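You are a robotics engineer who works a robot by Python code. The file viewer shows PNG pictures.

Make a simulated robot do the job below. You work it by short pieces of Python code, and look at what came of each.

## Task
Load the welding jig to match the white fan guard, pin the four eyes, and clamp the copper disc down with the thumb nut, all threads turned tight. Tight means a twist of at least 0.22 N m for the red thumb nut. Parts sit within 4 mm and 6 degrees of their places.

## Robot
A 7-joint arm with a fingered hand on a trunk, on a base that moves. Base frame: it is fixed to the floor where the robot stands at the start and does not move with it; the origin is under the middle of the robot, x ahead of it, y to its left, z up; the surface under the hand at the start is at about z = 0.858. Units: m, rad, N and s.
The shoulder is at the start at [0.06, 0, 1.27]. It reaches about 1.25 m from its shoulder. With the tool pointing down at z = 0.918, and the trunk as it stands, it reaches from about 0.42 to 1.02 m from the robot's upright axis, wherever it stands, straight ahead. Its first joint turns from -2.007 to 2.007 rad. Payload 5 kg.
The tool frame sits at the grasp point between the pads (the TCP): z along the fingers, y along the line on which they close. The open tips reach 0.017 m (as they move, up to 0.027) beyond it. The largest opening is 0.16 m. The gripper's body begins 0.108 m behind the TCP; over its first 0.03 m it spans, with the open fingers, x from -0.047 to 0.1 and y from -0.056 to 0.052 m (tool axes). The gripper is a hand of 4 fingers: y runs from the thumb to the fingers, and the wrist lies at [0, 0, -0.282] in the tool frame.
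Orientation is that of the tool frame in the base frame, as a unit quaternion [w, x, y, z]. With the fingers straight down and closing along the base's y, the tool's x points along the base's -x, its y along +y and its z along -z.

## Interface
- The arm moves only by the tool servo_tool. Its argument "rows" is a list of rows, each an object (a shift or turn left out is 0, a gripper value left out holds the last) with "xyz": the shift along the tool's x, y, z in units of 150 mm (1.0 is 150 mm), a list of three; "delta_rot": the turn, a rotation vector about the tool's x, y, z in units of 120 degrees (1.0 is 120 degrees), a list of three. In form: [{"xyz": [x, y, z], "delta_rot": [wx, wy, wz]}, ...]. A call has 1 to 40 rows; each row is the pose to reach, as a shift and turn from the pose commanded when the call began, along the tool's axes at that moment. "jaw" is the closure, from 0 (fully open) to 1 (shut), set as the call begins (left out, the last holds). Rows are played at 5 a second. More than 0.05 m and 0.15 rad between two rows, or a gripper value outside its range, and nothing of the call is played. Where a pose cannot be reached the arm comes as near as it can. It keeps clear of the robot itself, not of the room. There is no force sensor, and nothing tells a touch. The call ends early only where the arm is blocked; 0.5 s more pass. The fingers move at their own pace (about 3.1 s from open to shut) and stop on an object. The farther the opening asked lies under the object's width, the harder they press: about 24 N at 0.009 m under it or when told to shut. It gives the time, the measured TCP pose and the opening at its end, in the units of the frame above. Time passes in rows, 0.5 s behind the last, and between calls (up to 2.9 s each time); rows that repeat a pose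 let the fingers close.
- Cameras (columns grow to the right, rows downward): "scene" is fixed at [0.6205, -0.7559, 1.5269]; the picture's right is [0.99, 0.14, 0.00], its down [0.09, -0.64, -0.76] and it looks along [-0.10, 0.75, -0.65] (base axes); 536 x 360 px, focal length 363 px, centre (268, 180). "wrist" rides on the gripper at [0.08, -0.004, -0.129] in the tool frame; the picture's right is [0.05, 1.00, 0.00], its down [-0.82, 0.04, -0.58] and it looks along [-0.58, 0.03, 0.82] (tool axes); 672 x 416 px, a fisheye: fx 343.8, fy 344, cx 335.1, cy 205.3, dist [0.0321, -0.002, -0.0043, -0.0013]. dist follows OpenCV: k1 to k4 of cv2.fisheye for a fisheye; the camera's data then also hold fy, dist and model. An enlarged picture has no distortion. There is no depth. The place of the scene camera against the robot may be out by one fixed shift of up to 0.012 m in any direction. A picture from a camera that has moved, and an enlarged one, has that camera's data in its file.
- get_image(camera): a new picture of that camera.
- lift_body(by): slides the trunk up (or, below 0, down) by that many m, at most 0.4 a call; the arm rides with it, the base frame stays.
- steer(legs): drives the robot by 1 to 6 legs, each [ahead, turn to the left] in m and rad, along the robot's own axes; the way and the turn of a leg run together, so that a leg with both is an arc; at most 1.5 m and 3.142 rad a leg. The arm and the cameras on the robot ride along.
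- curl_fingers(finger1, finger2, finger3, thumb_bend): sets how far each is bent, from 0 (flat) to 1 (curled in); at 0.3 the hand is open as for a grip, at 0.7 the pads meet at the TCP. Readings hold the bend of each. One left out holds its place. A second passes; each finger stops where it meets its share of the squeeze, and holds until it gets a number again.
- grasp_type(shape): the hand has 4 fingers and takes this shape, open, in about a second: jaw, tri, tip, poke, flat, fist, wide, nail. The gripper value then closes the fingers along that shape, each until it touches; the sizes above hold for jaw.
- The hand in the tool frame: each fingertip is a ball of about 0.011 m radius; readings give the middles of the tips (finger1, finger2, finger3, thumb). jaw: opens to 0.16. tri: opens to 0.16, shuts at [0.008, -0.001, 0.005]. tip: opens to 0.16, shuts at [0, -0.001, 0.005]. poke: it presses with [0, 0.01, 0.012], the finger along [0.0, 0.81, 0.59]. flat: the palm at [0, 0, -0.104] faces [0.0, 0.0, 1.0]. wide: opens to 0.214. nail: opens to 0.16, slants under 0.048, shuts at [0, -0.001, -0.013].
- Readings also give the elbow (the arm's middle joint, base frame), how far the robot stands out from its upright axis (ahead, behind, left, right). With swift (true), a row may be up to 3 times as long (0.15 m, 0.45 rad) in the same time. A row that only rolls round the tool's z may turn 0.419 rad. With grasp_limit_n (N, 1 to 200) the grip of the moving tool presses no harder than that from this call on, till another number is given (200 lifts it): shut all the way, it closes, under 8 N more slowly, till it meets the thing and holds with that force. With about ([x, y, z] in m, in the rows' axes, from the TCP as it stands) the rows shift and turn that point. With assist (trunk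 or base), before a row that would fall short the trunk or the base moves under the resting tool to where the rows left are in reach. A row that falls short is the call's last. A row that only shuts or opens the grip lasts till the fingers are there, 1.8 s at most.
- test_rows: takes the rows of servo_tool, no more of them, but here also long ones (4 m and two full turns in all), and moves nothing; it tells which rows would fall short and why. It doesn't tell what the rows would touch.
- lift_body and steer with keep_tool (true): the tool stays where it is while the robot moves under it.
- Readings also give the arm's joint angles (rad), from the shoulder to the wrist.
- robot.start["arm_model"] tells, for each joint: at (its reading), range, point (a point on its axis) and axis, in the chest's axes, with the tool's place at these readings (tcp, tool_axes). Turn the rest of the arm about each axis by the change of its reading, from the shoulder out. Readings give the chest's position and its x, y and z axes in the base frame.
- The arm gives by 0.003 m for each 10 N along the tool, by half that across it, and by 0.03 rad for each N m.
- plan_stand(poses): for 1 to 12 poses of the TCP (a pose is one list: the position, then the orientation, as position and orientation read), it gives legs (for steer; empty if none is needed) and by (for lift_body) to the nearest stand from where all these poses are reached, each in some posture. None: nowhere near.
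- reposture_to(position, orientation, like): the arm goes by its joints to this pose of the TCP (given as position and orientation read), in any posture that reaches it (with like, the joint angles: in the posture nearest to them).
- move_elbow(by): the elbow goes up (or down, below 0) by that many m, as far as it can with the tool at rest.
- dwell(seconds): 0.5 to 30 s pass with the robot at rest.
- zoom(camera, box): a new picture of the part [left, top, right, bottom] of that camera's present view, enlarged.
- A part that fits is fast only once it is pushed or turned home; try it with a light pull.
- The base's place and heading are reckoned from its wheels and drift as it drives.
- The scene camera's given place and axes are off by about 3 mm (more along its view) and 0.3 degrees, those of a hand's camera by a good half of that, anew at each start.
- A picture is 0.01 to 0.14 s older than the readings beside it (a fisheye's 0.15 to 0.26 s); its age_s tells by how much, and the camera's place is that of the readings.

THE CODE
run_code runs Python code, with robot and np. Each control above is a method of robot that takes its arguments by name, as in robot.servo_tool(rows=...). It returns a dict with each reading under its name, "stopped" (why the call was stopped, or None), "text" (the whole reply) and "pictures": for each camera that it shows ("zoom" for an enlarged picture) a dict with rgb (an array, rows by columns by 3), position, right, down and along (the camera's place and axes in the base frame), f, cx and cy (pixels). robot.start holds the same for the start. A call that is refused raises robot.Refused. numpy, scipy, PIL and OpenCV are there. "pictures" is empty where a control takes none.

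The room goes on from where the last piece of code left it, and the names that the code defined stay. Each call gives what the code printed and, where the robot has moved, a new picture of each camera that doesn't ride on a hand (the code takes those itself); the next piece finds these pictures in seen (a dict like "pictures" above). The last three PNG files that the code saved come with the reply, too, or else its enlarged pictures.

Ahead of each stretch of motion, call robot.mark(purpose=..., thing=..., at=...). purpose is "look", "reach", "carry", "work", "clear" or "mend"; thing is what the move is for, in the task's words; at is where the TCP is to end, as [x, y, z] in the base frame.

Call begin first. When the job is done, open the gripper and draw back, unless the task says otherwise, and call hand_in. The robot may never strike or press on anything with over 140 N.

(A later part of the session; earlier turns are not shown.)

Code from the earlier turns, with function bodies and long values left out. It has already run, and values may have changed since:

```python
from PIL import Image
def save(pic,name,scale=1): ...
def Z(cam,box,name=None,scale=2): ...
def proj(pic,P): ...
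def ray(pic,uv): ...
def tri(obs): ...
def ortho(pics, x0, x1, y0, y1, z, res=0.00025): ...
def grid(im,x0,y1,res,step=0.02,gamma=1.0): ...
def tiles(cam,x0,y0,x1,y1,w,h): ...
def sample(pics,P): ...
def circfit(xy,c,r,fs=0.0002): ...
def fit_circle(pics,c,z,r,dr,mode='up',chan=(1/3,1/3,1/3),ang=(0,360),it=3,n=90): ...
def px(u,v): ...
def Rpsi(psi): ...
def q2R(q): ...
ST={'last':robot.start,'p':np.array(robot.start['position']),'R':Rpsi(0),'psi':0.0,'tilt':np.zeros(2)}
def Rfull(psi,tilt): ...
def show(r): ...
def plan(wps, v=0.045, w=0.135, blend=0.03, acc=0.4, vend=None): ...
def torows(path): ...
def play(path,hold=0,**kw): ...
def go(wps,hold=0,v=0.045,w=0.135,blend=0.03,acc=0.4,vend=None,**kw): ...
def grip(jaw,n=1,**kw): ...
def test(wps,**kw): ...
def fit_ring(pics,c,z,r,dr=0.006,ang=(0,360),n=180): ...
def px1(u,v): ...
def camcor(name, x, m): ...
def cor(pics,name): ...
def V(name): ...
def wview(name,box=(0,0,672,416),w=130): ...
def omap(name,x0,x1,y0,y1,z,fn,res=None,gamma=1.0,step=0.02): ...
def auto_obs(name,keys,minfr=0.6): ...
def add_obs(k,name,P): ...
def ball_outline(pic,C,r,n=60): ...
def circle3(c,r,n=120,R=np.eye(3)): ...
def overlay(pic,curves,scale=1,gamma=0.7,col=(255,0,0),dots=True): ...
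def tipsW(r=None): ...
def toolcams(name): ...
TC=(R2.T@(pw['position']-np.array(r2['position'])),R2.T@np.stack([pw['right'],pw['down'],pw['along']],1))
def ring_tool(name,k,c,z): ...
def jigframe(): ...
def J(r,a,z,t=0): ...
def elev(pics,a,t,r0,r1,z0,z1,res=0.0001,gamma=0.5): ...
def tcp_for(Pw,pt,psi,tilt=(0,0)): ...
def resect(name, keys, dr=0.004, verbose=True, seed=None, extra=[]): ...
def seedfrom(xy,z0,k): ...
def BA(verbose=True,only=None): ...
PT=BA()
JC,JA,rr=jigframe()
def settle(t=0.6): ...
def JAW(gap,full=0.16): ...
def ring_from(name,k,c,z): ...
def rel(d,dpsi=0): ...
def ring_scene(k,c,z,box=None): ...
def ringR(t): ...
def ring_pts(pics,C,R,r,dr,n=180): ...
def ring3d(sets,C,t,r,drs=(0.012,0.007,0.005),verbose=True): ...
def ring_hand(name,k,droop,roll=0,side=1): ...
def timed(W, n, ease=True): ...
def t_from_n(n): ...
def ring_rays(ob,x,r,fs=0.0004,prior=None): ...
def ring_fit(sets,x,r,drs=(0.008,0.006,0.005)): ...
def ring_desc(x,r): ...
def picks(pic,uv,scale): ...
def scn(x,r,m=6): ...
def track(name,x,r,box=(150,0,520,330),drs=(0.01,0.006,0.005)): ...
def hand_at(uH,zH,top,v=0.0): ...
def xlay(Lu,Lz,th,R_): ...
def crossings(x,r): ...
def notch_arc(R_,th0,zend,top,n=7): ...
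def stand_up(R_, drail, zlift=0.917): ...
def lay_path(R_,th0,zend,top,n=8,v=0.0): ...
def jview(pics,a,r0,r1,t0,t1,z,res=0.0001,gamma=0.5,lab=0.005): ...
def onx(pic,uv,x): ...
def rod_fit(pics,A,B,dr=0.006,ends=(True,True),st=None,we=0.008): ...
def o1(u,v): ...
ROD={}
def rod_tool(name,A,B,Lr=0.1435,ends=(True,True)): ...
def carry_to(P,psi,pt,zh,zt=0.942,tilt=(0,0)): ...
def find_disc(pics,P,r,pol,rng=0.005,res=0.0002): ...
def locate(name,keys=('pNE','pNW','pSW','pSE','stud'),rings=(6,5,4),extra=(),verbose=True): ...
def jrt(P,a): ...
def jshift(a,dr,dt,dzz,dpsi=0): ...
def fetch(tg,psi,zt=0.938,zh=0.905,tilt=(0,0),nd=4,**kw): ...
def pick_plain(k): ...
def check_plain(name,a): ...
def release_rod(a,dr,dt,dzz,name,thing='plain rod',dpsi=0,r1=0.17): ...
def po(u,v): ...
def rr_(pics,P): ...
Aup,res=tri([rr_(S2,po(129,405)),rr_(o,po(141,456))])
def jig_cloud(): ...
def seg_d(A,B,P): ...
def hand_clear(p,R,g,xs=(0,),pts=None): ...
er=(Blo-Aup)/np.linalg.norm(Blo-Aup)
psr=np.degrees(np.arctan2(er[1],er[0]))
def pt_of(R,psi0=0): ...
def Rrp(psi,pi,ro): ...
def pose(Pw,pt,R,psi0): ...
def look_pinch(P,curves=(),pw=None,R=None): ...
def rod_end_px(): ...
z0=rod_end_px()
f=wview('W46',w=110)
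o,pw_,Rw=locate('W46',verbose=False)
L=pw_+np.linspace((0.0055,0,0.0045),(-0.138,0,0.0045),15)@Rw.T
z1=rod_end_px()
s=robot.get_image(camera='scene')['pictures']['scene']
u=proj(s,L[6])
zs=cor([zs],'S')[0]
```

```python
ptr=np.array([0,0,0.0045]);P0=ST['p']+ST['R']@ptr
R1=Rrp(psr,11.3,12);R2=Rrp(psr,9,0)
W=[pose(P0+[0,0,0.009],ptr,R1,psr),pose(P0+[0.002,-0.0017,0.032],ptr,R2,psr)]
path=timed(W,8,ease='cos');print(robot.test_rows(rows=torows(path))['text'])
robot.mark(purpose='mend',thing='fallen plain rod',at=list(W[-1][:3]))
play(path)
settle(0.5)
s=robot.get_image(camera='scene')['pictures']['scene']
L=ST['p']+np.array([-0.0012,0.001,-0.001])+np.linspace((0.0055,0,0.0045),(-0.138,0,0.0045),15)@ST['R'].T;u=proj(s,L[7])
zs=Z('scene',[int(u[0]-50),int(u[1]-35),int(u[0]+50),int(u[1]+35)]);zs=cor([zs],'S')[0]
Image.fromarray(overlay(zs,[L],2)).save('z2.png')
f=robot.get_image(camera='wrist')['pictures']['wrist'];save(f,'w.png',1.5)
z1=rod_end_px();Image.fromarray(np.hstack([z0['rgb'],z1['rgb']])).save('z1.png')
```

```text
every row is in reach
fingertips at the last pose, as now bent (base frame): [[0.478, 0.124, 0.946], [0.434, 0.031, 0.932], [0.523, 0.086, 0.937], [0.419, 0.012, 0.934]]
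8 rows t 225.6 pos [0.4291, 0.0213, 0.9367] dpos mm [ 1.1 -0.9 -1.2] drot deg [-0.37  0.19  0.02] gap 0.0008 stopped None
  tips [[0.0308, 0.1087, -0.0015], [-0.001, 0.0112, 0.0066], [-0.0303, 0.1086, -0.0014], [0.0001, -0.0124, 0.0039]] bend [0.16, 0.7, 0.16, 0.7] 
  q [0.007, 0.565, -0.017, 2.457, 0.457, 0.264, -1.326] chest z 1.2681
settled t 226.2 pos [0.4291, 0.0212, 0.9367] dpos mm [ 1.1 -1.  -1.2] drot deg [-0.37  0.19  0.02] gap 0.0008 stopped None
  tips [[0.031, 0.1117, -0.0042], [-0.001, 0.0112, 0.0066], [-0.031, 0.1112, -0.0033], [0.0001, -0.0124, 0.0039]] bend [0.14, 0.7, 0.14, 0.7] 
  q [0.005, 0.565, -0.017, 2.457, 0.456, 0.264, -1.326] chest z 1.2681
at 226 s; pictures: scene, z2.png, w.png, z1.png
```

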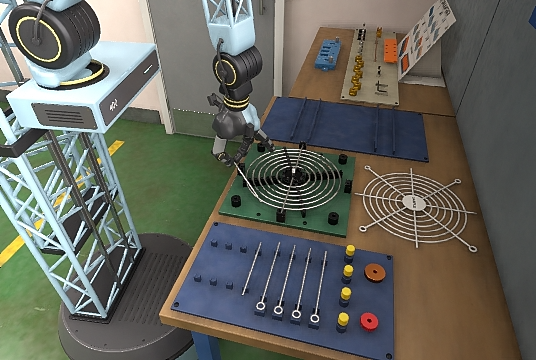

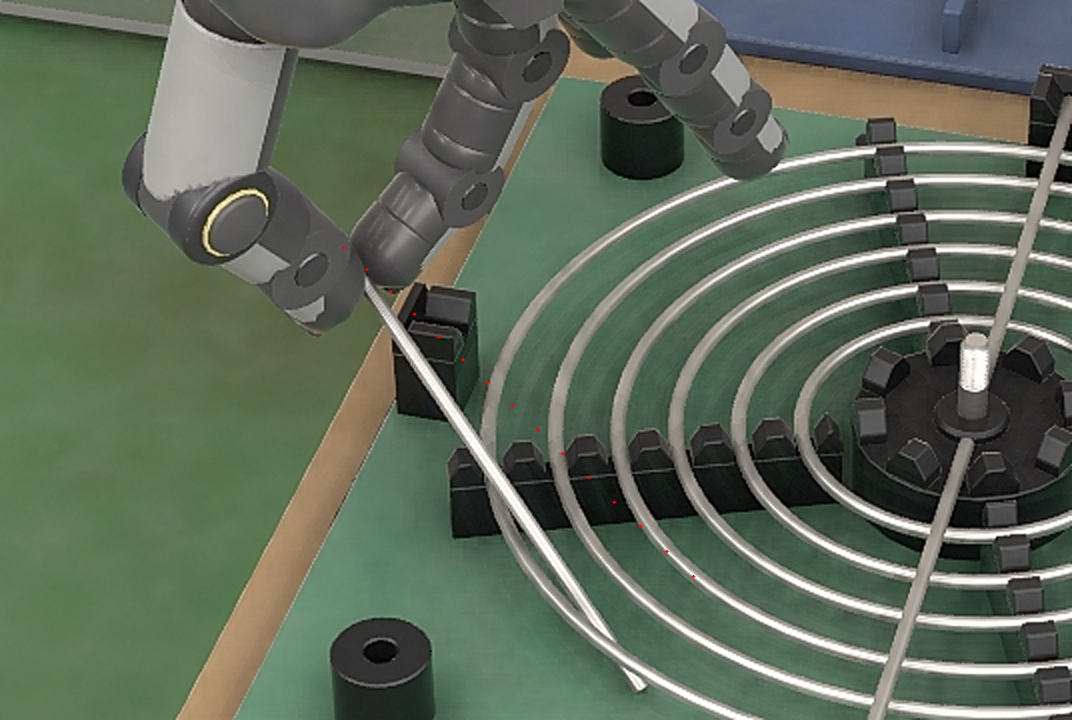

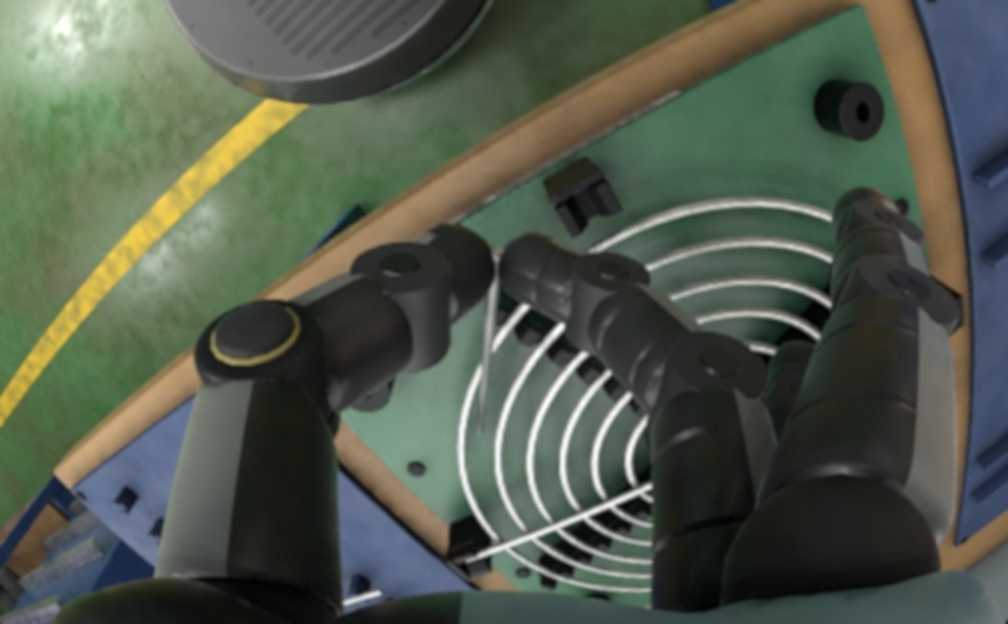

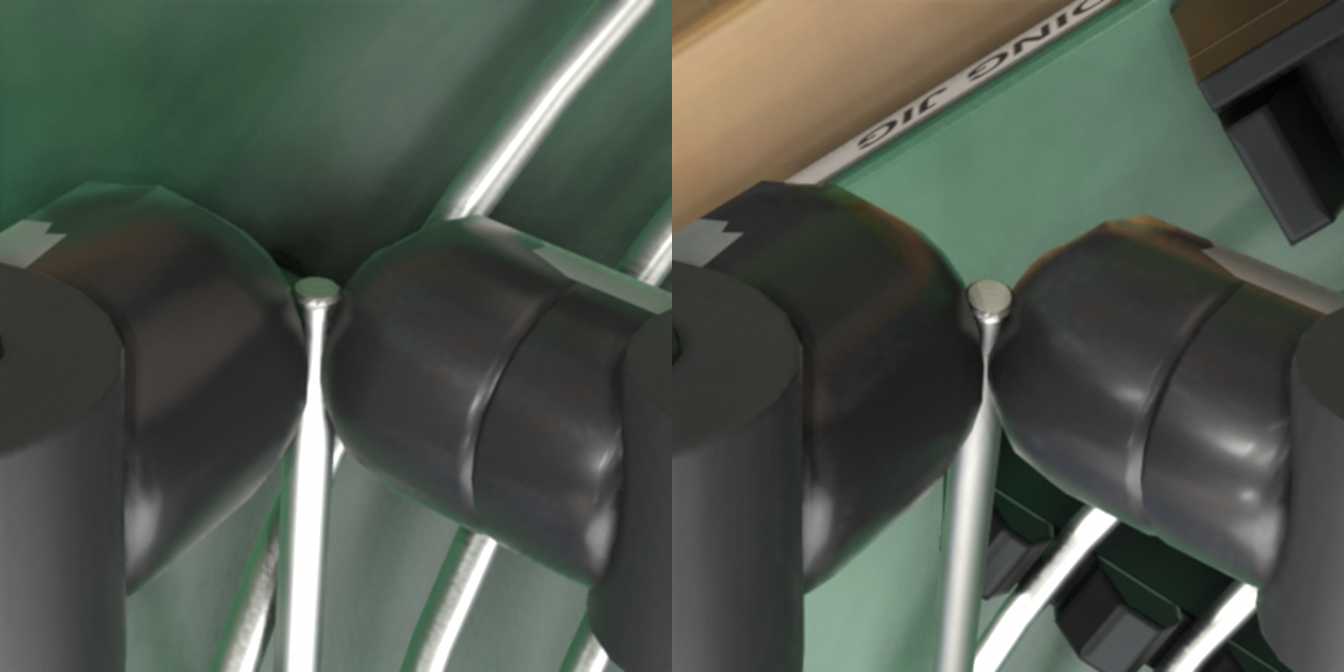

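```python
f=wview('W47',w=110)
o,pw_,Rw=locate('W47',verbose=False)
zt,zs=look_pinch(pw_,[pw_+np.array([[0,0,0.005]])@Rw.T])
u=proj(s,pw_+Rw@[0,0,0.005]);zs2=cor([Z('scene',[int(u[0]-14),int(u[1]-12),int(u[0]+22),int(u[1]+12)])],'S')[0]
im=(255*(zs2['rgb']/255.)**0.6).astype(np.uint8);Image.fromarray(im).resize((im.shape[1]*2,im.shape[0]*2),Image.LANCZOS).save('z3.png');print(zs2['f'],proj(zs2,pw_+Rw@[0,0,0.005])*2)
print(robot.dwell.__doc__ if False else '')
```

```text
W47 35 mount vs reading [ 0.0829 -0.0043 -0.1291] vs cmd [ 0.0809 -0.0051 -0.1284]
  ring pts 104 res mm [0.11] tool minus cmd mm [-1.7  1.  -2.2] rot [-0.27  0.31  0.4 ]
5408.4 [335.79450864 495.59156791]
at 226 s; pictures: z1.png, z2.png, z3.png
```

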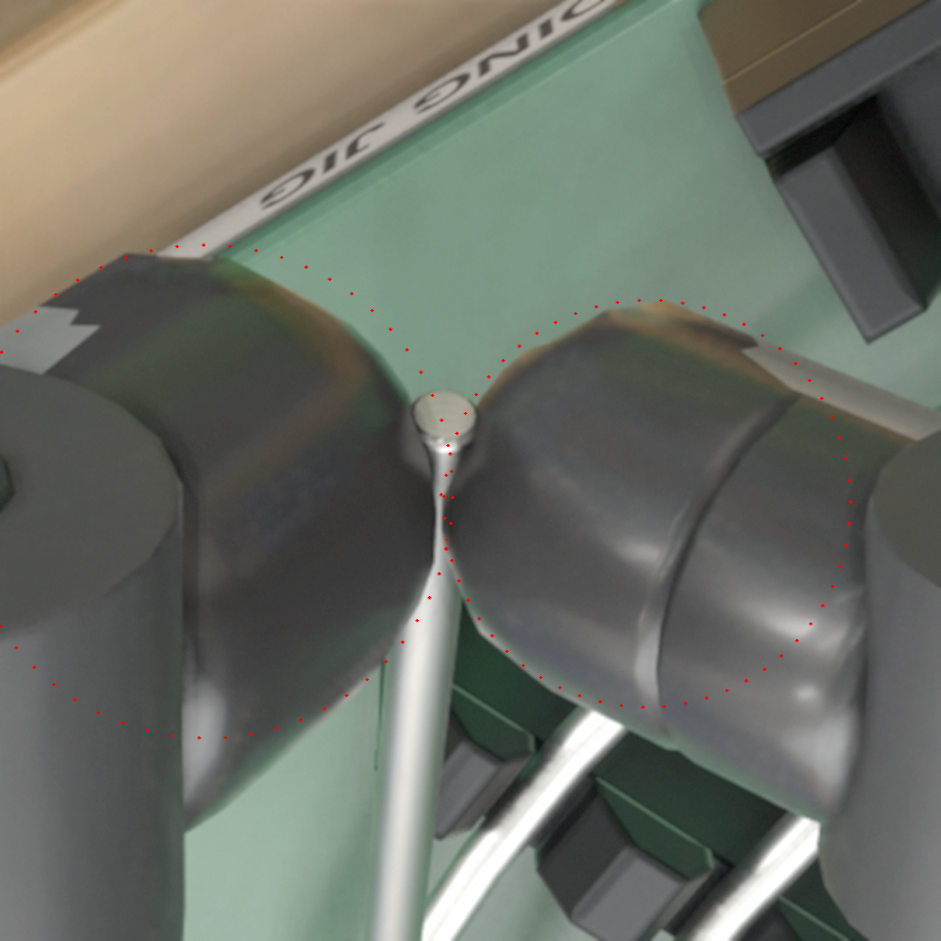

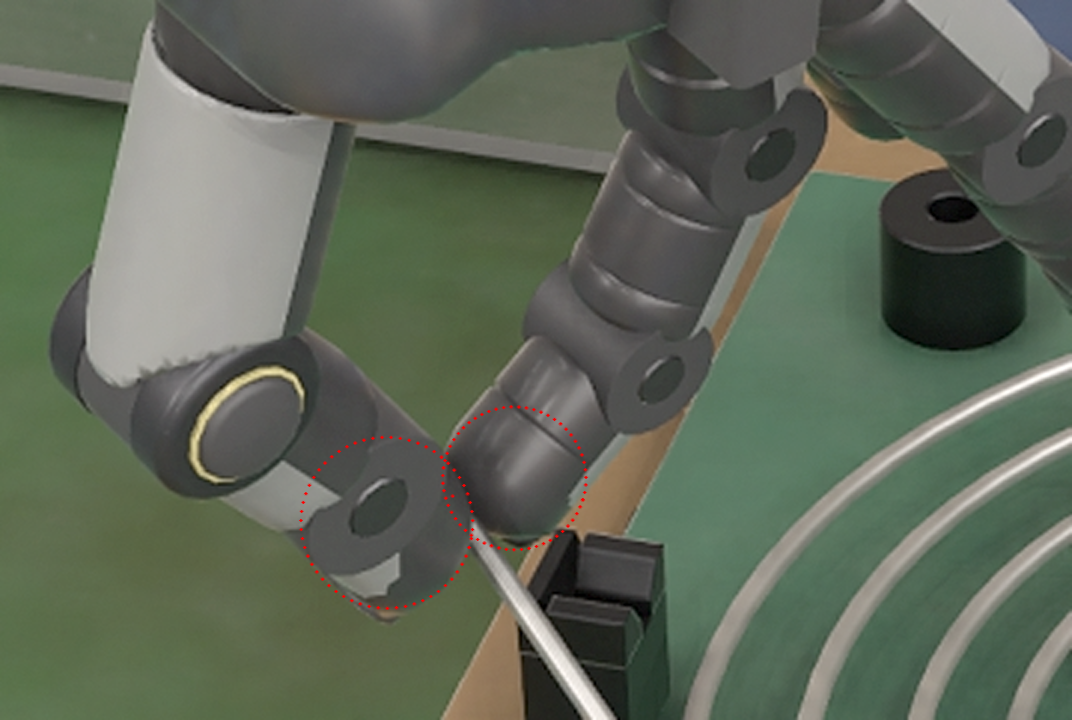

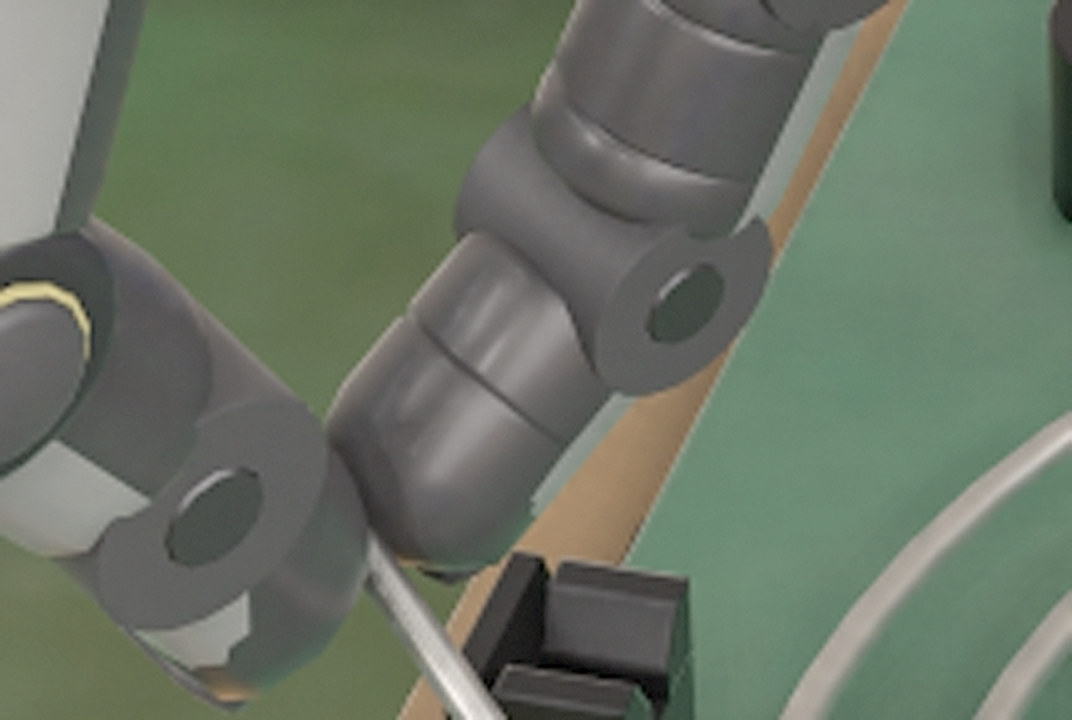

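```python
Lp=0.138;eh=np.array([np.cos(np.radians(psr)),np.sin(np.radians(psr)),0]);ez=np.array([0,0,1.]);ny=Rpsi(psr)[:,1]
P0=ST['p']+ST['R']@ptr;th0=np.arcsin((P0[2]-0.002-0.8655)/Lp);T0=P0+Lp*(np.cos(th0)*eh-np.sin(th0)*ez);print(np.degrees(th0),T0)
W=[]
for th,pi,o_ in ((45,11,0.001),(60,13,0.002),(72,15,0.003)):
    t=np.radians(th);W.append(pose(T0+(Lp+0.002)*(-np.cos(t)*eh+np.sin(t)*ez)-ny*o_,ptr,Rrp(psr,pi,0),psr))
Pm=T0-0.028*eh-ny*0.003;Pm[2]=1.042
W.append(pose(Pm,ptr,Rrp(psr+2,15,0),psr))
W.append(pose(J(0.062,200,1.052),ptr,Rrp(JA-12,15,0),JA))
W.append(pose(J(0.040,180,1.042),ptr,Rrp(JA,15,0),JA))
path=timed(W,18,ease='cos');print(np.round(np.linalg.norm(np.diff(path[:,:3],axis=0),axis=1),3));print(robot.test_rows(rows=torows(path))['text'])
robot.mark(purpose='mend',thing='fallen plain rod',at=list(W[-1][:3]))
play(path)
settle(0.6)
s=robot.get_image(camera='scene')['pictures']['scene'];u=proj(s,J(0.03,180,0.96))
zs=cor([Z('scene',[int(u[0]-52),int(u[1]-35),int(u[0]+52),int(u[1]+35)])],'S')[0];save(zs,'z2.png',2)
f=wview('W48',w=110);save(f,'w.png',1.5)
z1=rod_end_px();Image.fromarray(np.hstack([z0['rgb'],z1['rgb']])).save('z1.png')
```

```text
28.564809248339262 [ 0.51906901 -0.05675565  0.8675    ]
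[0.006 0.01  0.013 0.016 0.02  0.022 0.021 0.027 0.014 0.017 0.023 0.021
 0.014 0.011 0.009 0.005 0.002]
every row is in reach
fingertips at the last pose, as now bent (base frame): [[0.538, 0.154, 1.058], [0.552, 0.052, 1.04], [0.595, 0.148, 1.042], [0.55, 0.028, 1.042]]
18 rows t 230.2 pos [0.5529, 0.0407, 1.045] dpos mm [ 0.1 -0.5 -1.3] drot deg [ 0.16 -0.05  0.05] gap 0.0008 stopped None
  tips [[0.0296, 0.1099, -0.0041], [-0.0006, 0.01, 0.0066], [-0.0298, 0.1103, -0.0049], [-0.0003, -0.0118, 0.0029]] bend [0.15, 0.7, 0.14, 0.7] 
  q [-0.098, 0.513, -0.051, 2.065, 0.091, 0.824, -1.475] chest z 1.2685
settled t 230.8 pos [0.553, 0.0406, 1.045] dpos mm [ 0.2 -0.6 -1.3] drot deg [ 0.16 -0.05  0.05] gap 0.0008 stopped None
  tips [[0.0296, 0.1099, -0.0041], [-0.0006, 0.01, 0.0066], [-0.0298, 0.1103, -0.0049], [-0.0003, -0.0118, 0.0029]] bend [0.15, 0.7, 0.14, 0.7] 
  q [-0.098, 0.513, -0.051, 2.065, 0.093, 0.824, -1.475] chest z 1.2685
W48 35 mount vs reading [ 0.0813 -0.0035 -0.1286] vs cmd [ 0.0808 -0.0037 -0.1273]
at 231 s; pictures: scene, z2.png, w.png, z1.png
```

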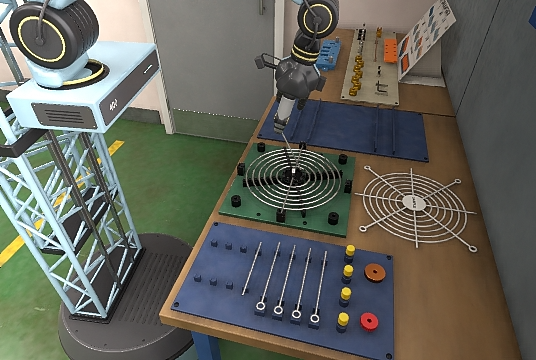

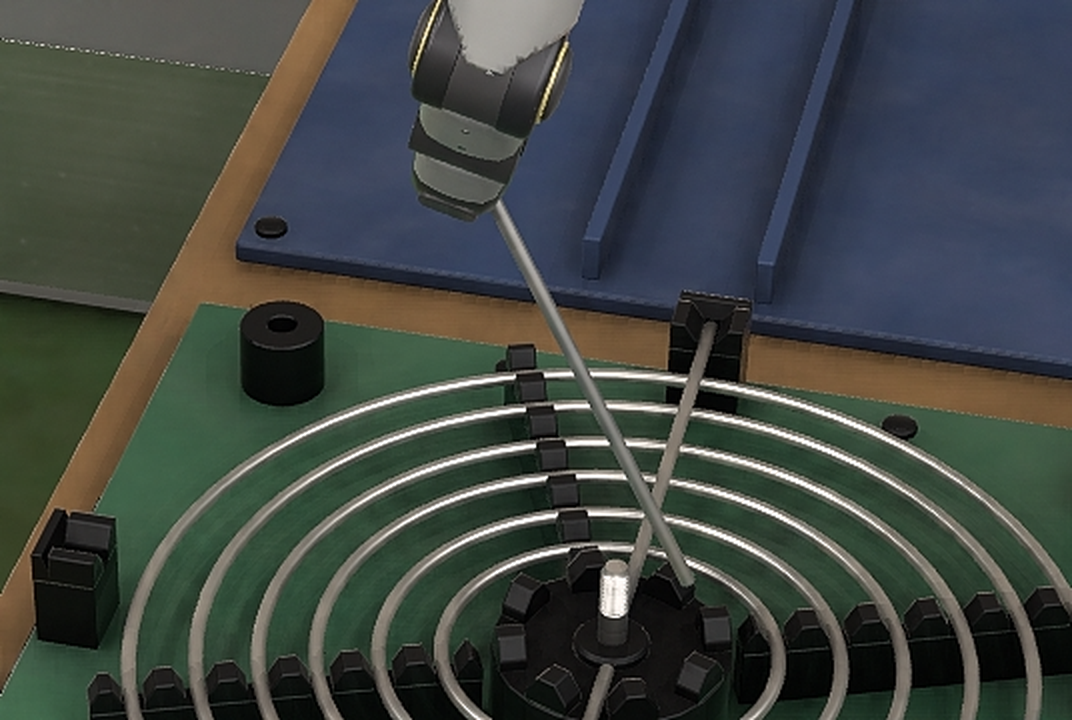

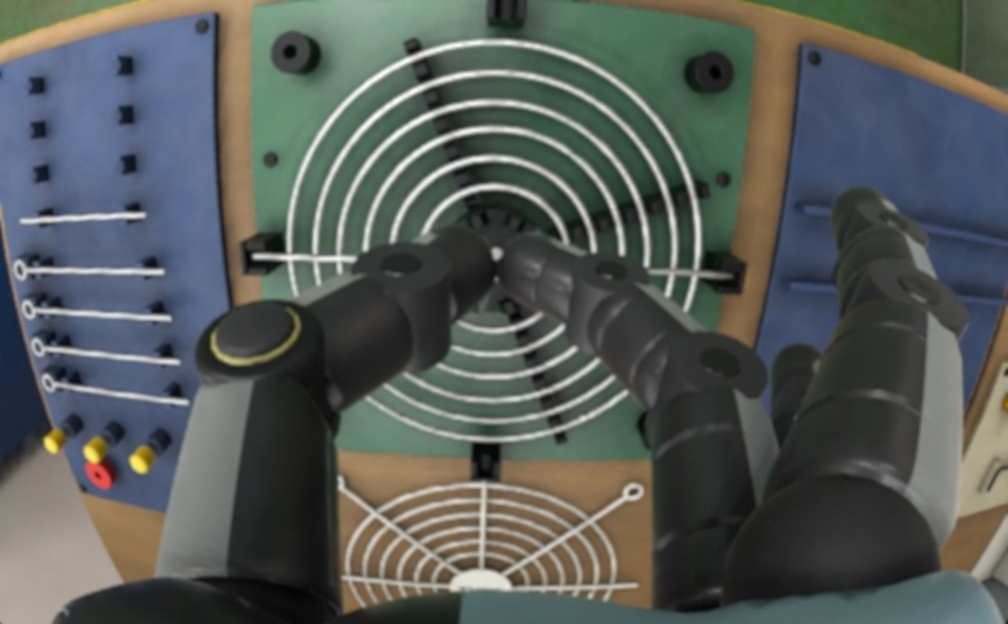

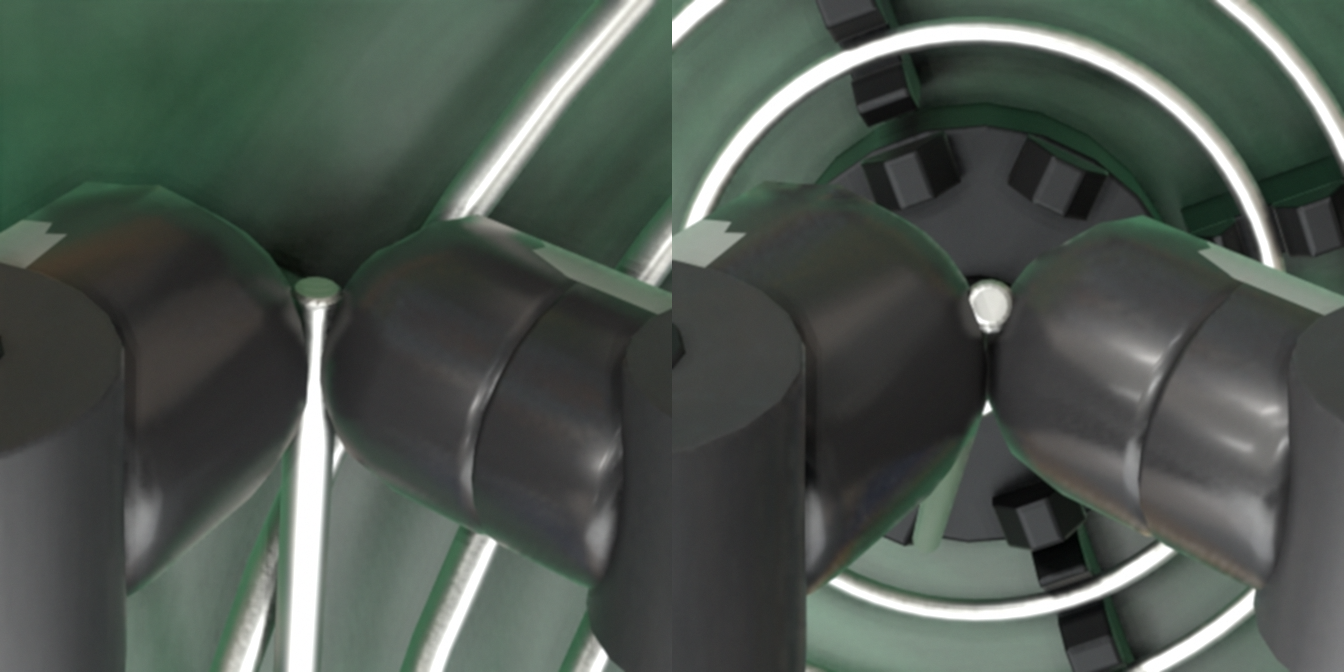

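```python
o,pw_,Rw=locate('W48')
def wpic(z,pw,R): return dict(z,position=pw+R@TC[0],right=R@TC[1][:,0],down=R@TC[1][:,1],along=R@TC[1][:,2])
zw=wpic(z1,pw_,Rw)
T,res=tri([(zw,(255,548)),(zs,(688/2,584/2))]);print('tail',T,res,jrt(T,180),'tool',np.round(Rw.T@(T-pw_),4))
# upper end: on the wrist ray, one rod length from the tail
d=ray(zw,(318,303));ts=np.linspace(0.12,0.19,701);Q=zw['position']+ts[:,None]*d;U=Q[np.abs(np.linalg.norm(Q-T,axis=1)-0.1435).argmin()]
print('end',U,'tool',np.round(Rw.T@(U-pw_),4),'dir',np.round((T-U)/0.1435,3),np.round(Rw.T@(T-U)/0.1435,3))
tp=np.array(ST['last']['fingertips']);tw=pw_+tp@Rw.T
Image.fromarray(overlay(zs,[np.linspace(U,T,15),ball_outline(zs,tw[3],0.013),PT['stud']],2)).save('z2.png')
zz=Z('wrist',[305,155,365,225]);Image.fromarray(overlay(wpic(zz,pw_,Rw),[np.linspace(U,T,15),pw_+Rw@[0,0,0.005]],1.5,0.5)).save('z1.png')
```

```text
pNE no (array([4.6, 1. ]), np.float64(4.11), np.float64(0.61), 0.15)
   pNW ok (array([0.5, 0.8]), np.float64(4.46), np.float64(0.93), 1.15)
   pSW ok (array([0.3, 1.1]), np.float64(4.8), np.float64(0.97), 1.13)
   pSE no (array([1.3, 5.2]), np.float64(4.39), np.float64(0.61), 0.02)
   stud no (array([4.7, 2.1]), np.float64(2.46), np.float64(0.72), 0.34)
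  ring pts 266 res mm [0.14 0.13] tool minus cmd mm [-1.5 -0.3 -1.8] rot [0.07 0.19 0.2 ]
tail [0.61186795 0.02832169 0.91541873] [0.00076533 0.00076533] [-21.3   6.1 915.4] tool [-0.0932 -0.0052  0.1085]
end [0.54565805 0.04163953 1.04198586] tool [0.0049 0.     0.004 ] dir [ 0.461 -0.093 -0.882] [-0.684 -0.036  0.728]
at 231 s; pictures: z2.png, z1.png
```

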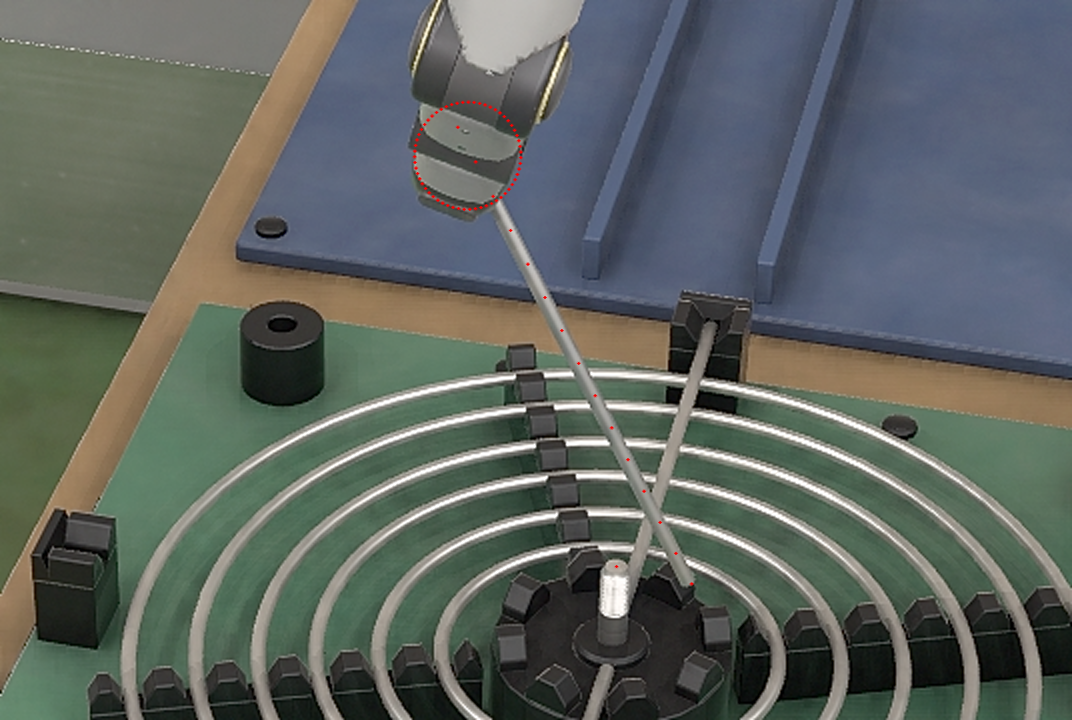

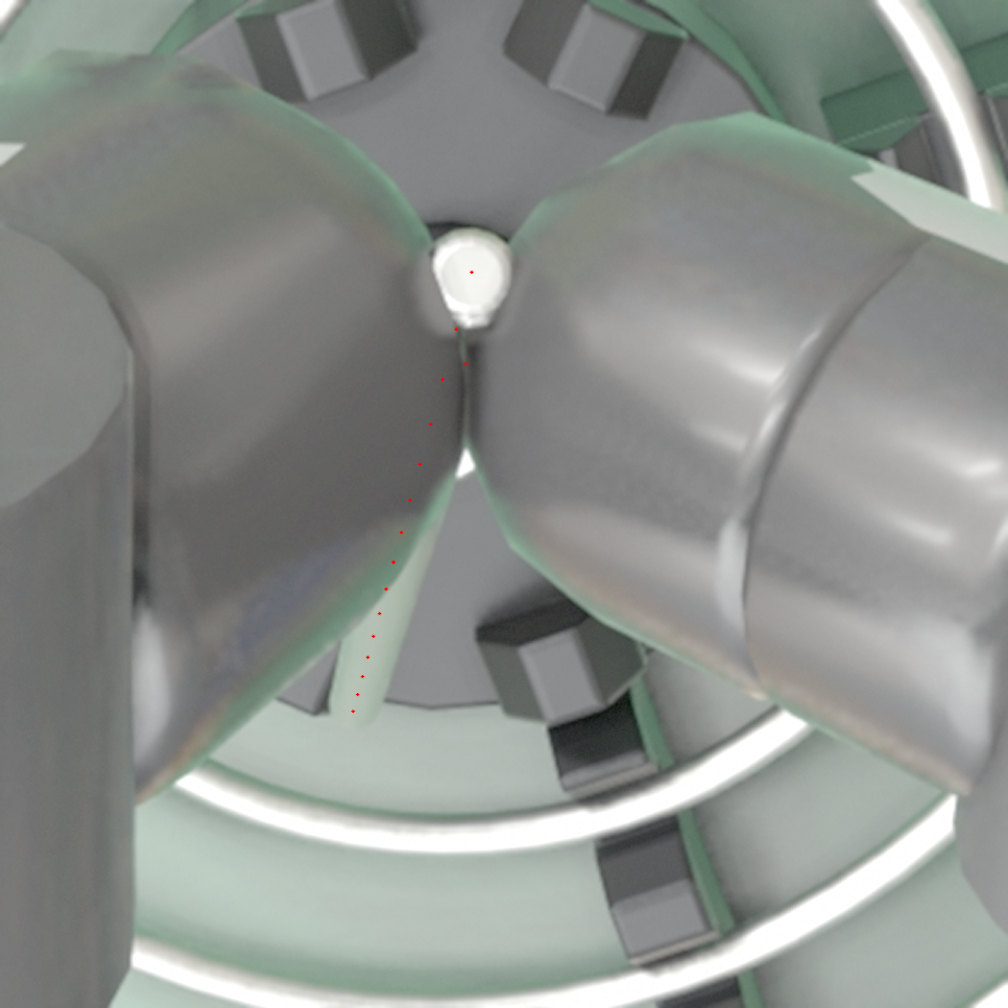

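```python
cU=np.array([0.0049,0,0.004]);err=pw_-ST['p'];Lr=0.1435
dU=U-T;dl=jrt(U,180)-jrt(T,180);th1=np.degrees(np.arcsin(dU[2]/Lr));print(dl,th1)
def endpose(r,t,z,pi): return pose(J(r,180,z,t)-err,cU,Rrp(JA,pi,0),JA)
def by_tail(r,t,z): return endpose(r+dl[0]*1e-3,t+dl[1]*1e-3,z+dl[2]*1e-3,15)
W1=[by_tail(-0.005,0.004,0.9185),by_tail(0.0115,0.0008,0.916),by_tail(0.0145,0,0.900),by_tail(0.0145,0,0.8855)]
p1=timed(W1,8,ease='cos')
arc=[]
n=12
for k in range(1,n+1):
    f_=(1-np.cos(np.pi*k/n))/2;th=np.radians(th1+(9.3-th1)*f_)
    arc.append(endpose(0.0145-0.0022*f_+Lr*np.cos(th),dl[1]*1e-3*(1-f_),0.884+0.002*np.cos(th)+Lr*np.sin(th),15-9*f_))
path=np.vstack([p1,arc]);print(np.round(np.linalg.norm(np.diff(path[:,:3],axis=0),axis=1),3),np.round(path[-1],4));print(robot.test_rows(rows=torows(path))['text'])
print(hand_clear(path[-1,:3]+err,Rfull(path[-1,3],path[-1,4:]),0))
robot.mark(purpose='carry',thing='plain rod',at=list(path[-1,:3]))
play(path)
settle(0.5)
s=robot.get_image(camera='scene')['pictures']['scene'];u=proj(s,J(0.08,180,0.895))
zs=cor([Z('scene',[int(u[0]-42),int(u[1]-28),int(u[0]+42),int(u[1]+28)])],'S')[0];save(zs,'z2.png',2)
f=wview('W49',w=110);save(f,'w.png',1.5)
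o,pw_,Rw=locate('W49',verbose=False)
Image.fromarray(np.vstack([jview(o,180,0.0,0.17,-0.02,0.02,z,0.00014,0.6,0.01) for z in (0.8863,0.908)])).save('z1.png')
```

```text
[ 67.3  -5.7 126.6] 61.88468013151615
[0.007 0.011 0.013 0.011 0.011 0.007 0.002 0.003 0.006 0.01  0.013 0.016
 0.017 0.017 0.016 0.013 0.01  0.007 0.002] [ 0.4453  0.0541  0.9144 -6.5566 -0.      6.    ]
every row is in reach
fingertips at the last pose, as now bent (base frame): [[0.428, 0.166, 0.921], [0.446, 0.064, 0.908], [0.488, 0.16, 0.916], [0.443, 0.042, 0.91]]
[0.9 2.8]
20 rows t 235.3 pos [0.4447, 0.0543, 0.9137] dpos mm [-0.6  0.2 -0.7] drot deg [-0.34 -0.01 -0.03] gap 0.0 stopped None
  tips [[0.0298, 0.0998, 0.0021], [-0.0004, 0.0077, 0.0058], [-0.0298, 0.1005, 0.0021], [0.0006, -0.0106, 0.0038]] bend [0.22, 0.71, 0.22, 0.7] 
  q [-0.115, 0.63, 0.003, 2.412, 0.131, 0.202, -1.468] chest z 1.2704
settled t 235.8 pos [0.4447, 0.0544, 0.9138] dpos mm [-0.6  0.3 -0.6] drot deg [-0.34 -0.01 -0.14] gap 0.0 stopped None
  tips [[0.0298, 0.0998, 0.0021], [-0.0004, 0.0077, 0.0058], [-0.0305, 0.0999, 0.0019], [0.0006, -0.0106, 0.0038]] bend [0.23, 0.71, 0.22, 0.7] 
  q [-0.115, 0.63, 0.003, 2.412, 0.131, 0.202, -1.468] chest z 1.2703
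W49 35 mount vs reading [ 0.0806 -0.0034 -0.1284] vs cmd [ 0.0811 -0.0041 -0.1277]
  ring pts 67 res mm [0.26 0.17 0.52] tool minus cmd mm [-1.3  0.4 -1. ] rot [-0.3   0.29  0.11]
at 236 s; pictures: scene, z2.png, w.png, z1.png
```

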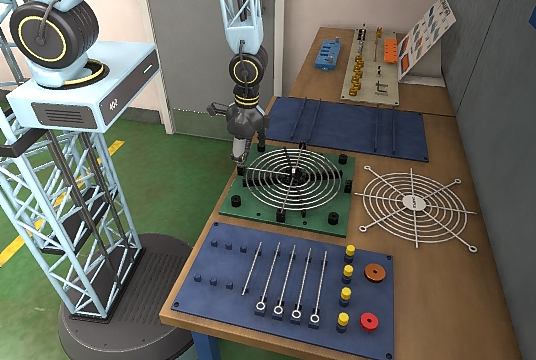

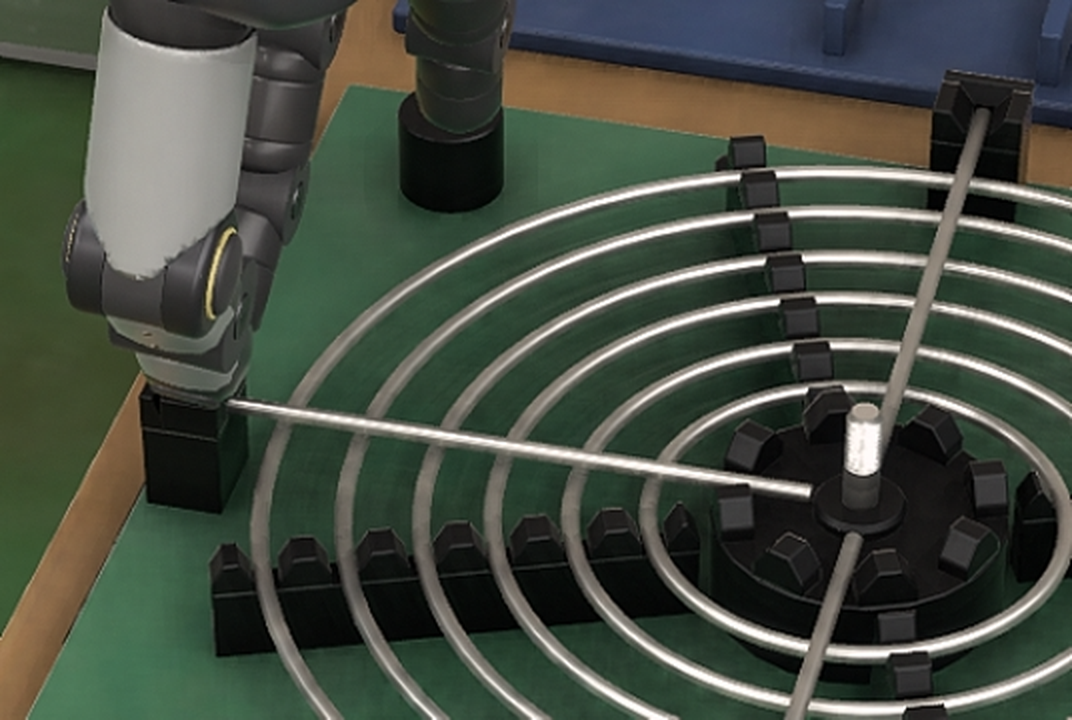

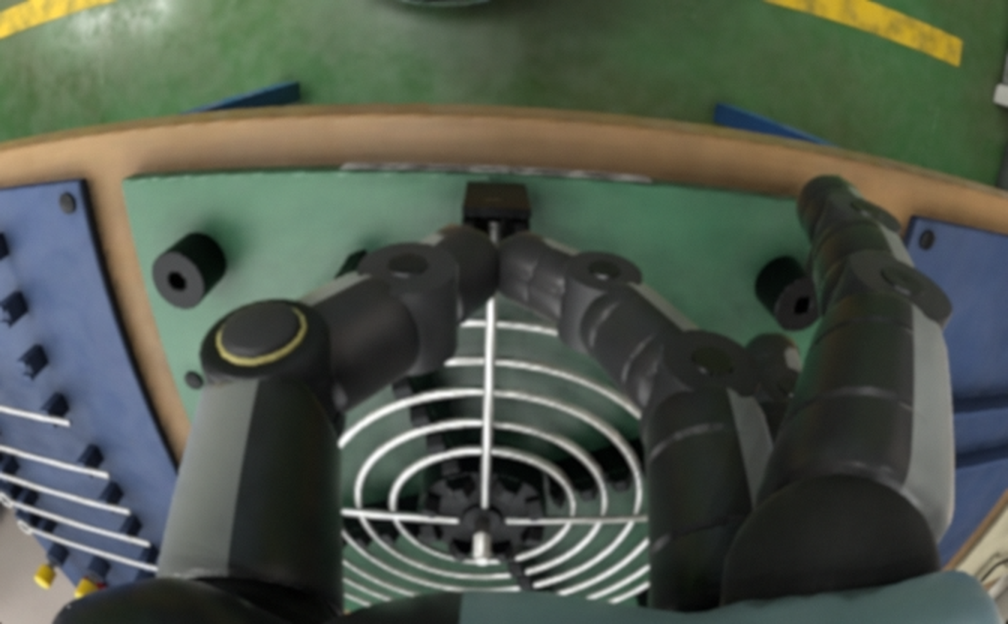

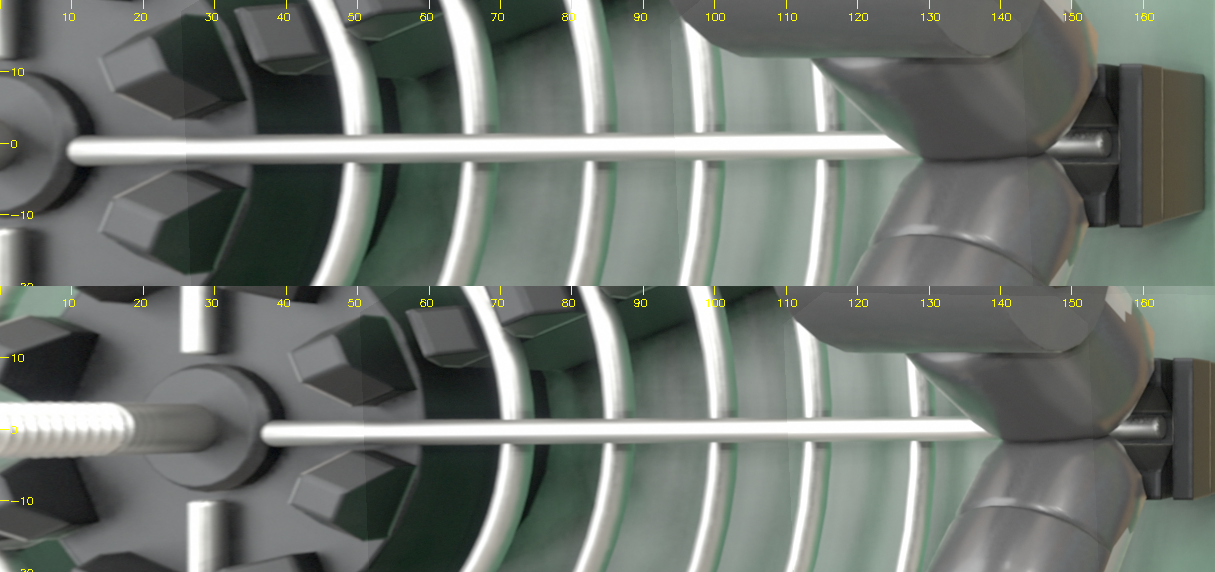

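```python
c=(ROD['P4'][0]+ROD['P4'][1])/2+np.array([0.0018,-0.001,0]);c[2]=0.8825
robot.mark(purpose='clear',thing='plain rod',at=[0.47,0.0,0.945])
go([(0.446,0.053,0.94,-8,0,5),(0.468,-0.01,0.948,-25)],blend=0.02)
robot.mark(purpose='reach',thing='plain rod',at=list(c))
r=robot.grasp_type(shape='jaw');ST['last']=r;show(r)
a=timed([(0.505,-0.17,0.945,-75),(c[0]-0.001,c[1]+0.006,0.93,-95.5),(c[0],c[1],0.905,-96.5)],15,ease='cos')
b=np.tile(a[-1],(4,1));b[:,2]=0.905+(c[2]-0.905)*np.array([0.2,0.55,0.85,1.0])
path=np.vstack([a,b]);print(np.round(np.linalg.norm(np.diff(path[:,:3],axis=0),axis=1),3),np.round(np.diff(path[:,3]),1))
play(path,jaw=JAW(0.010),grasp_limit_n=10)
settle(0.5)
f=wview('W50',w=110);save(f,'w.png',1.5)
z1=rod_end_px();save(z1,'z1.png',1.3)
A,B=rod_tool('W50',(0.072,0,0.0045),(-0.072,0,0.0045),0.1445)
```

```text
5 rows t 237.3 pos [0.4668, -0.0114, 0.9471] dpos mm [-1.2 -1.4 -0.9] drot deg [-0.22  0.05 -0.04] gap 0.0 stopped None
  tips [[0.0298, 0.0998, 0.0021], [-0.0004, 0.0077, 0.0058], [-0.0305, 0.0999, 0.0019], [0.0006, -0.0106, 0.0038]] bend [0.23, 0.71, 0.23, 0.7] 
  q [-0.023, 0.536, -0.058, 2.447, 0.206, 0.162, -1.365] chest z 1.2704
t 238.2 pos [0.4671, -0.0113, 0.9467] dpos mm [-0.9 -1.3 -1.3] drot deg [-0.22  0.05 -0.04] gap 0.1601 stopped None
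  tips [[0.0304, 0.0913, 0.0058], [0.0006, 0.0863, 0.0077], [-0.0294, 0.0908, 0.0063], [-0.0003, -0.0853, 0.0083]] bend [0.29, 0.32, 0.3, 0.31] 
  q [-0.026, 0.536, -0.059, 2.447, 0.206, 0.161, -1.363] chest z 1.2703
[0.009 0.015 0.02  0.024 0.028 0.03  0.031 0.033 0.034 0.027 0.015 0.011
 0.013 0.004 0.005 0.008 0.007 0.003] [-3.4 -5.3 -6.8 -7.8 -8.3 -8.2 -7.7 -7.3 -6.7 -4.8 -2.6 -0.9 -0.3 -0.1
  0.   0.   0.   0. ]
19 rows t 242.4 pos [0.5308, -0.2787, 0.882] dpos mm [ 0.9 -0.3 -0.5] drot deg [ 0.    0.   -0.01] gap 0.0103 stopped None
  tips [[0.0302, 0.0158, 0.0062], [0.0, 0.0162, 0.0063], [-0.0306, 0.0166, 0.0056], [0.0002, -0.0181, 0.0047]] bend [0.67, 0.68, 0.67, 0.67] 
  q [0.309, 0.799, -0.267, 2.091, 0.628, 0.328, -0.988] chest z 1.2697
settled t 242.9 pos [0.5306, -0.2784, 0.8817] dpos mm [ 0.7 -0.  -0.8] drot deg [-0.16  0.01 -0.01] gap 0.0103 stopped None
  tips [[0.0302, 0.0158, 0.0062], [0.0, 0.0162, 0.0063], [-0.0306, 0.0166, 0.0056], [0.0002, -0.0181, 0.0047]] bend [0.67, 0.68, 0.67, 0.67] 
  q [0.311, 0.799, -0.265, 2.091, 0.628, 0.326, -0.988] chest z 1.2697
W50 35 mount vs reading [ 0.0808 -0.0056 -0.1291] vs cmd [ 0.0808 -0.0052 -0.1283]
rod in tool [ 0.0715 -0.0012  0.0045] [-0.0748 -0.0013  0.0045] n 52 scaled [ 0.0716 -0.0012  0.0029] [-0.0729 -0.0013  0.0029]
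at 243 s; pictures: scene, w.png, z1.png
```

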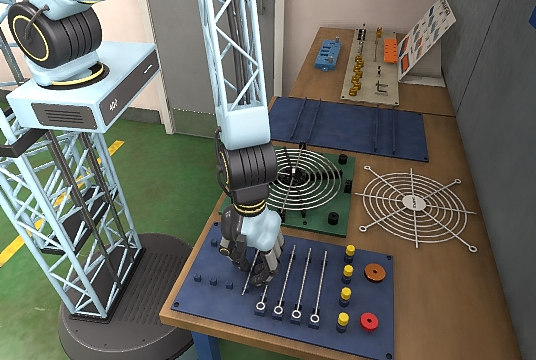

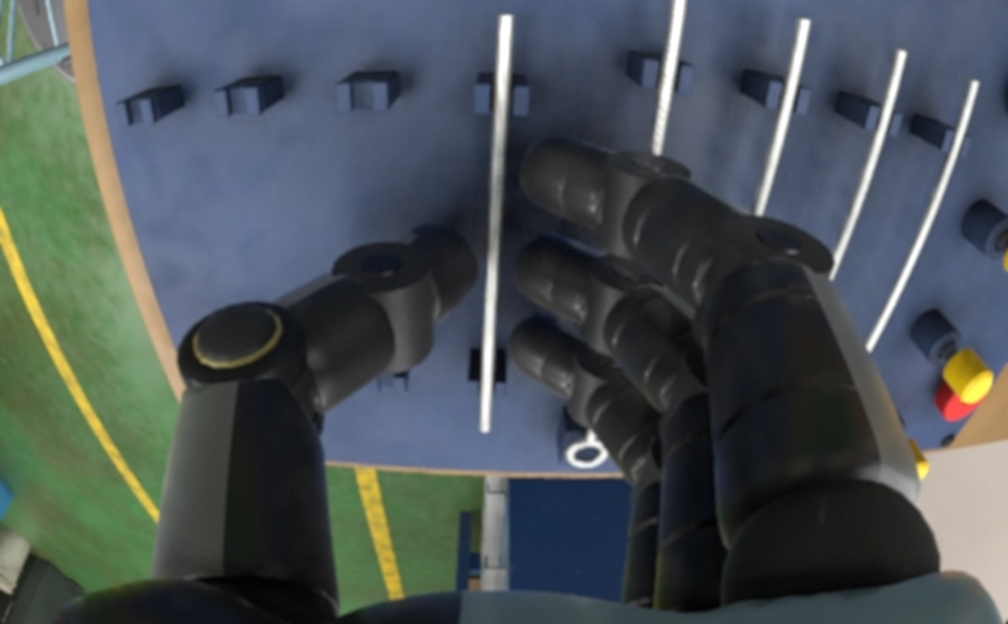

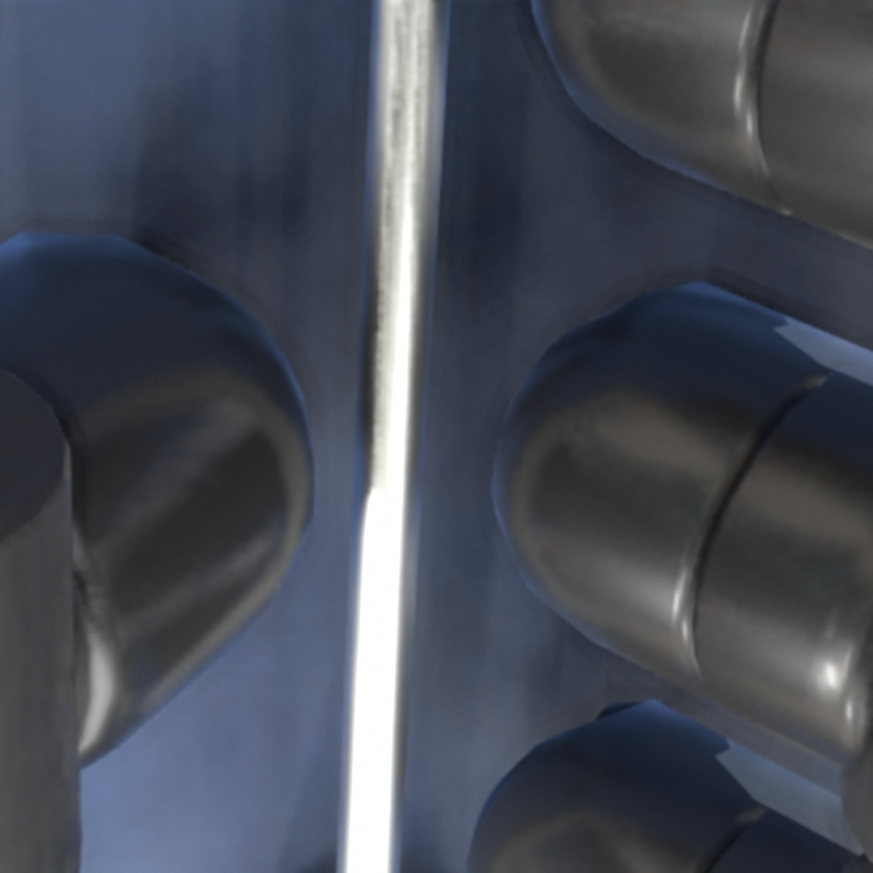

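```python
r=grip(1.0,2,grasp_limit_n=5)
P=J(0.0838,0,0.8863);robot.mark(purpose='carry',thing='plain rod',at=[P[0],P[1],0.903])
carry_to(P,JA-180,(-0.0007,-0.0005,0.0037),0.908)
settle(0.5)
o=check_plain('W51',0)
```

```text
2 rows t 244.3 pos [0.5306, -0.2784, 0.8816] dpos mm [ 0.7 -0.  -0.9] drot deg [-0.16  0.01 -0.01] gap 0.0 stopped None
  tips [[0.0302, 0.0111, 0.0063], [-0.0002, 0.0107, 0.0061], [-0.03, 0.011, 0.0062], [0.0003, -0.0132, 0.0039]] bend [0.7, 0.7, 0.7, 0.7] 
  q [0.311, 0.799, -0.265, 2.091, 0.628, 0.326, -0.988] chest z 1.2697
16 rows t 248.0 pos [0.6751, 0.0267, 0.9085] dpos mm [-0.2  0.   0.5] drot deg [0.13 0.22 0.1 ] gap 0.0 stopped None
  tips [[0.0302, 0.0111, 0.0063], [-0.0002, 0.0107, 0.0061], [-0.03, 0.011, 0.0062], [0.0003, -0.0132, 0.0039]] bend [0.7, 0.7, 0.7, 0.7] 
  q [-0.593, 0.949, -0.716, 1.925, 1.018, 0.679, 0.913] chest z 1.2701
settled t 248.5 pos [0.6752, 0.0267, 0.9081] dpos mm [-0.1  0.   0.1] drot deg [ 0.13  0.22 -0.02] gap 0.0 stopped None
  tips [[0.0302, 0.0111, 0.0063], [-0.0002, 0.0107, 0.0061], [-0.03, 0.011, 0.0062], [0.0003, -0.0132, 0.0039]] bend [0.7, 0.7, 0.7, 0.7] 
  q [-0.592, 0.949, -0.714, 1.925, 1.018, 0.677, 0.911] chest z 1.2701
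W51 35 mount vs reading [ 0.0811 -0.0042 -0.1288] vs cmd [ 0.0805 -0.004  -0.1292]
rod in tool [ 0.0719 -0.0003  0.006 ] [-0.0766 -0.0003  0.006 ] n 38 scaled [ 0.0721 -0.0004  0.0024] [-0.0724 -0.0004  0.0024]
  ring pts 156 res mm [0.06 0.08 0.28] tool minus cmd mm [-0.9 -0.2 -0.4] rot [0.13 0.41 0.07]
ends r,t,z [155.7  -0.5 905.8] [ 11.2  -0.3 904.7] tcp z 0.9076
at 249 s; pictures: scene, w.png, z1.png
```

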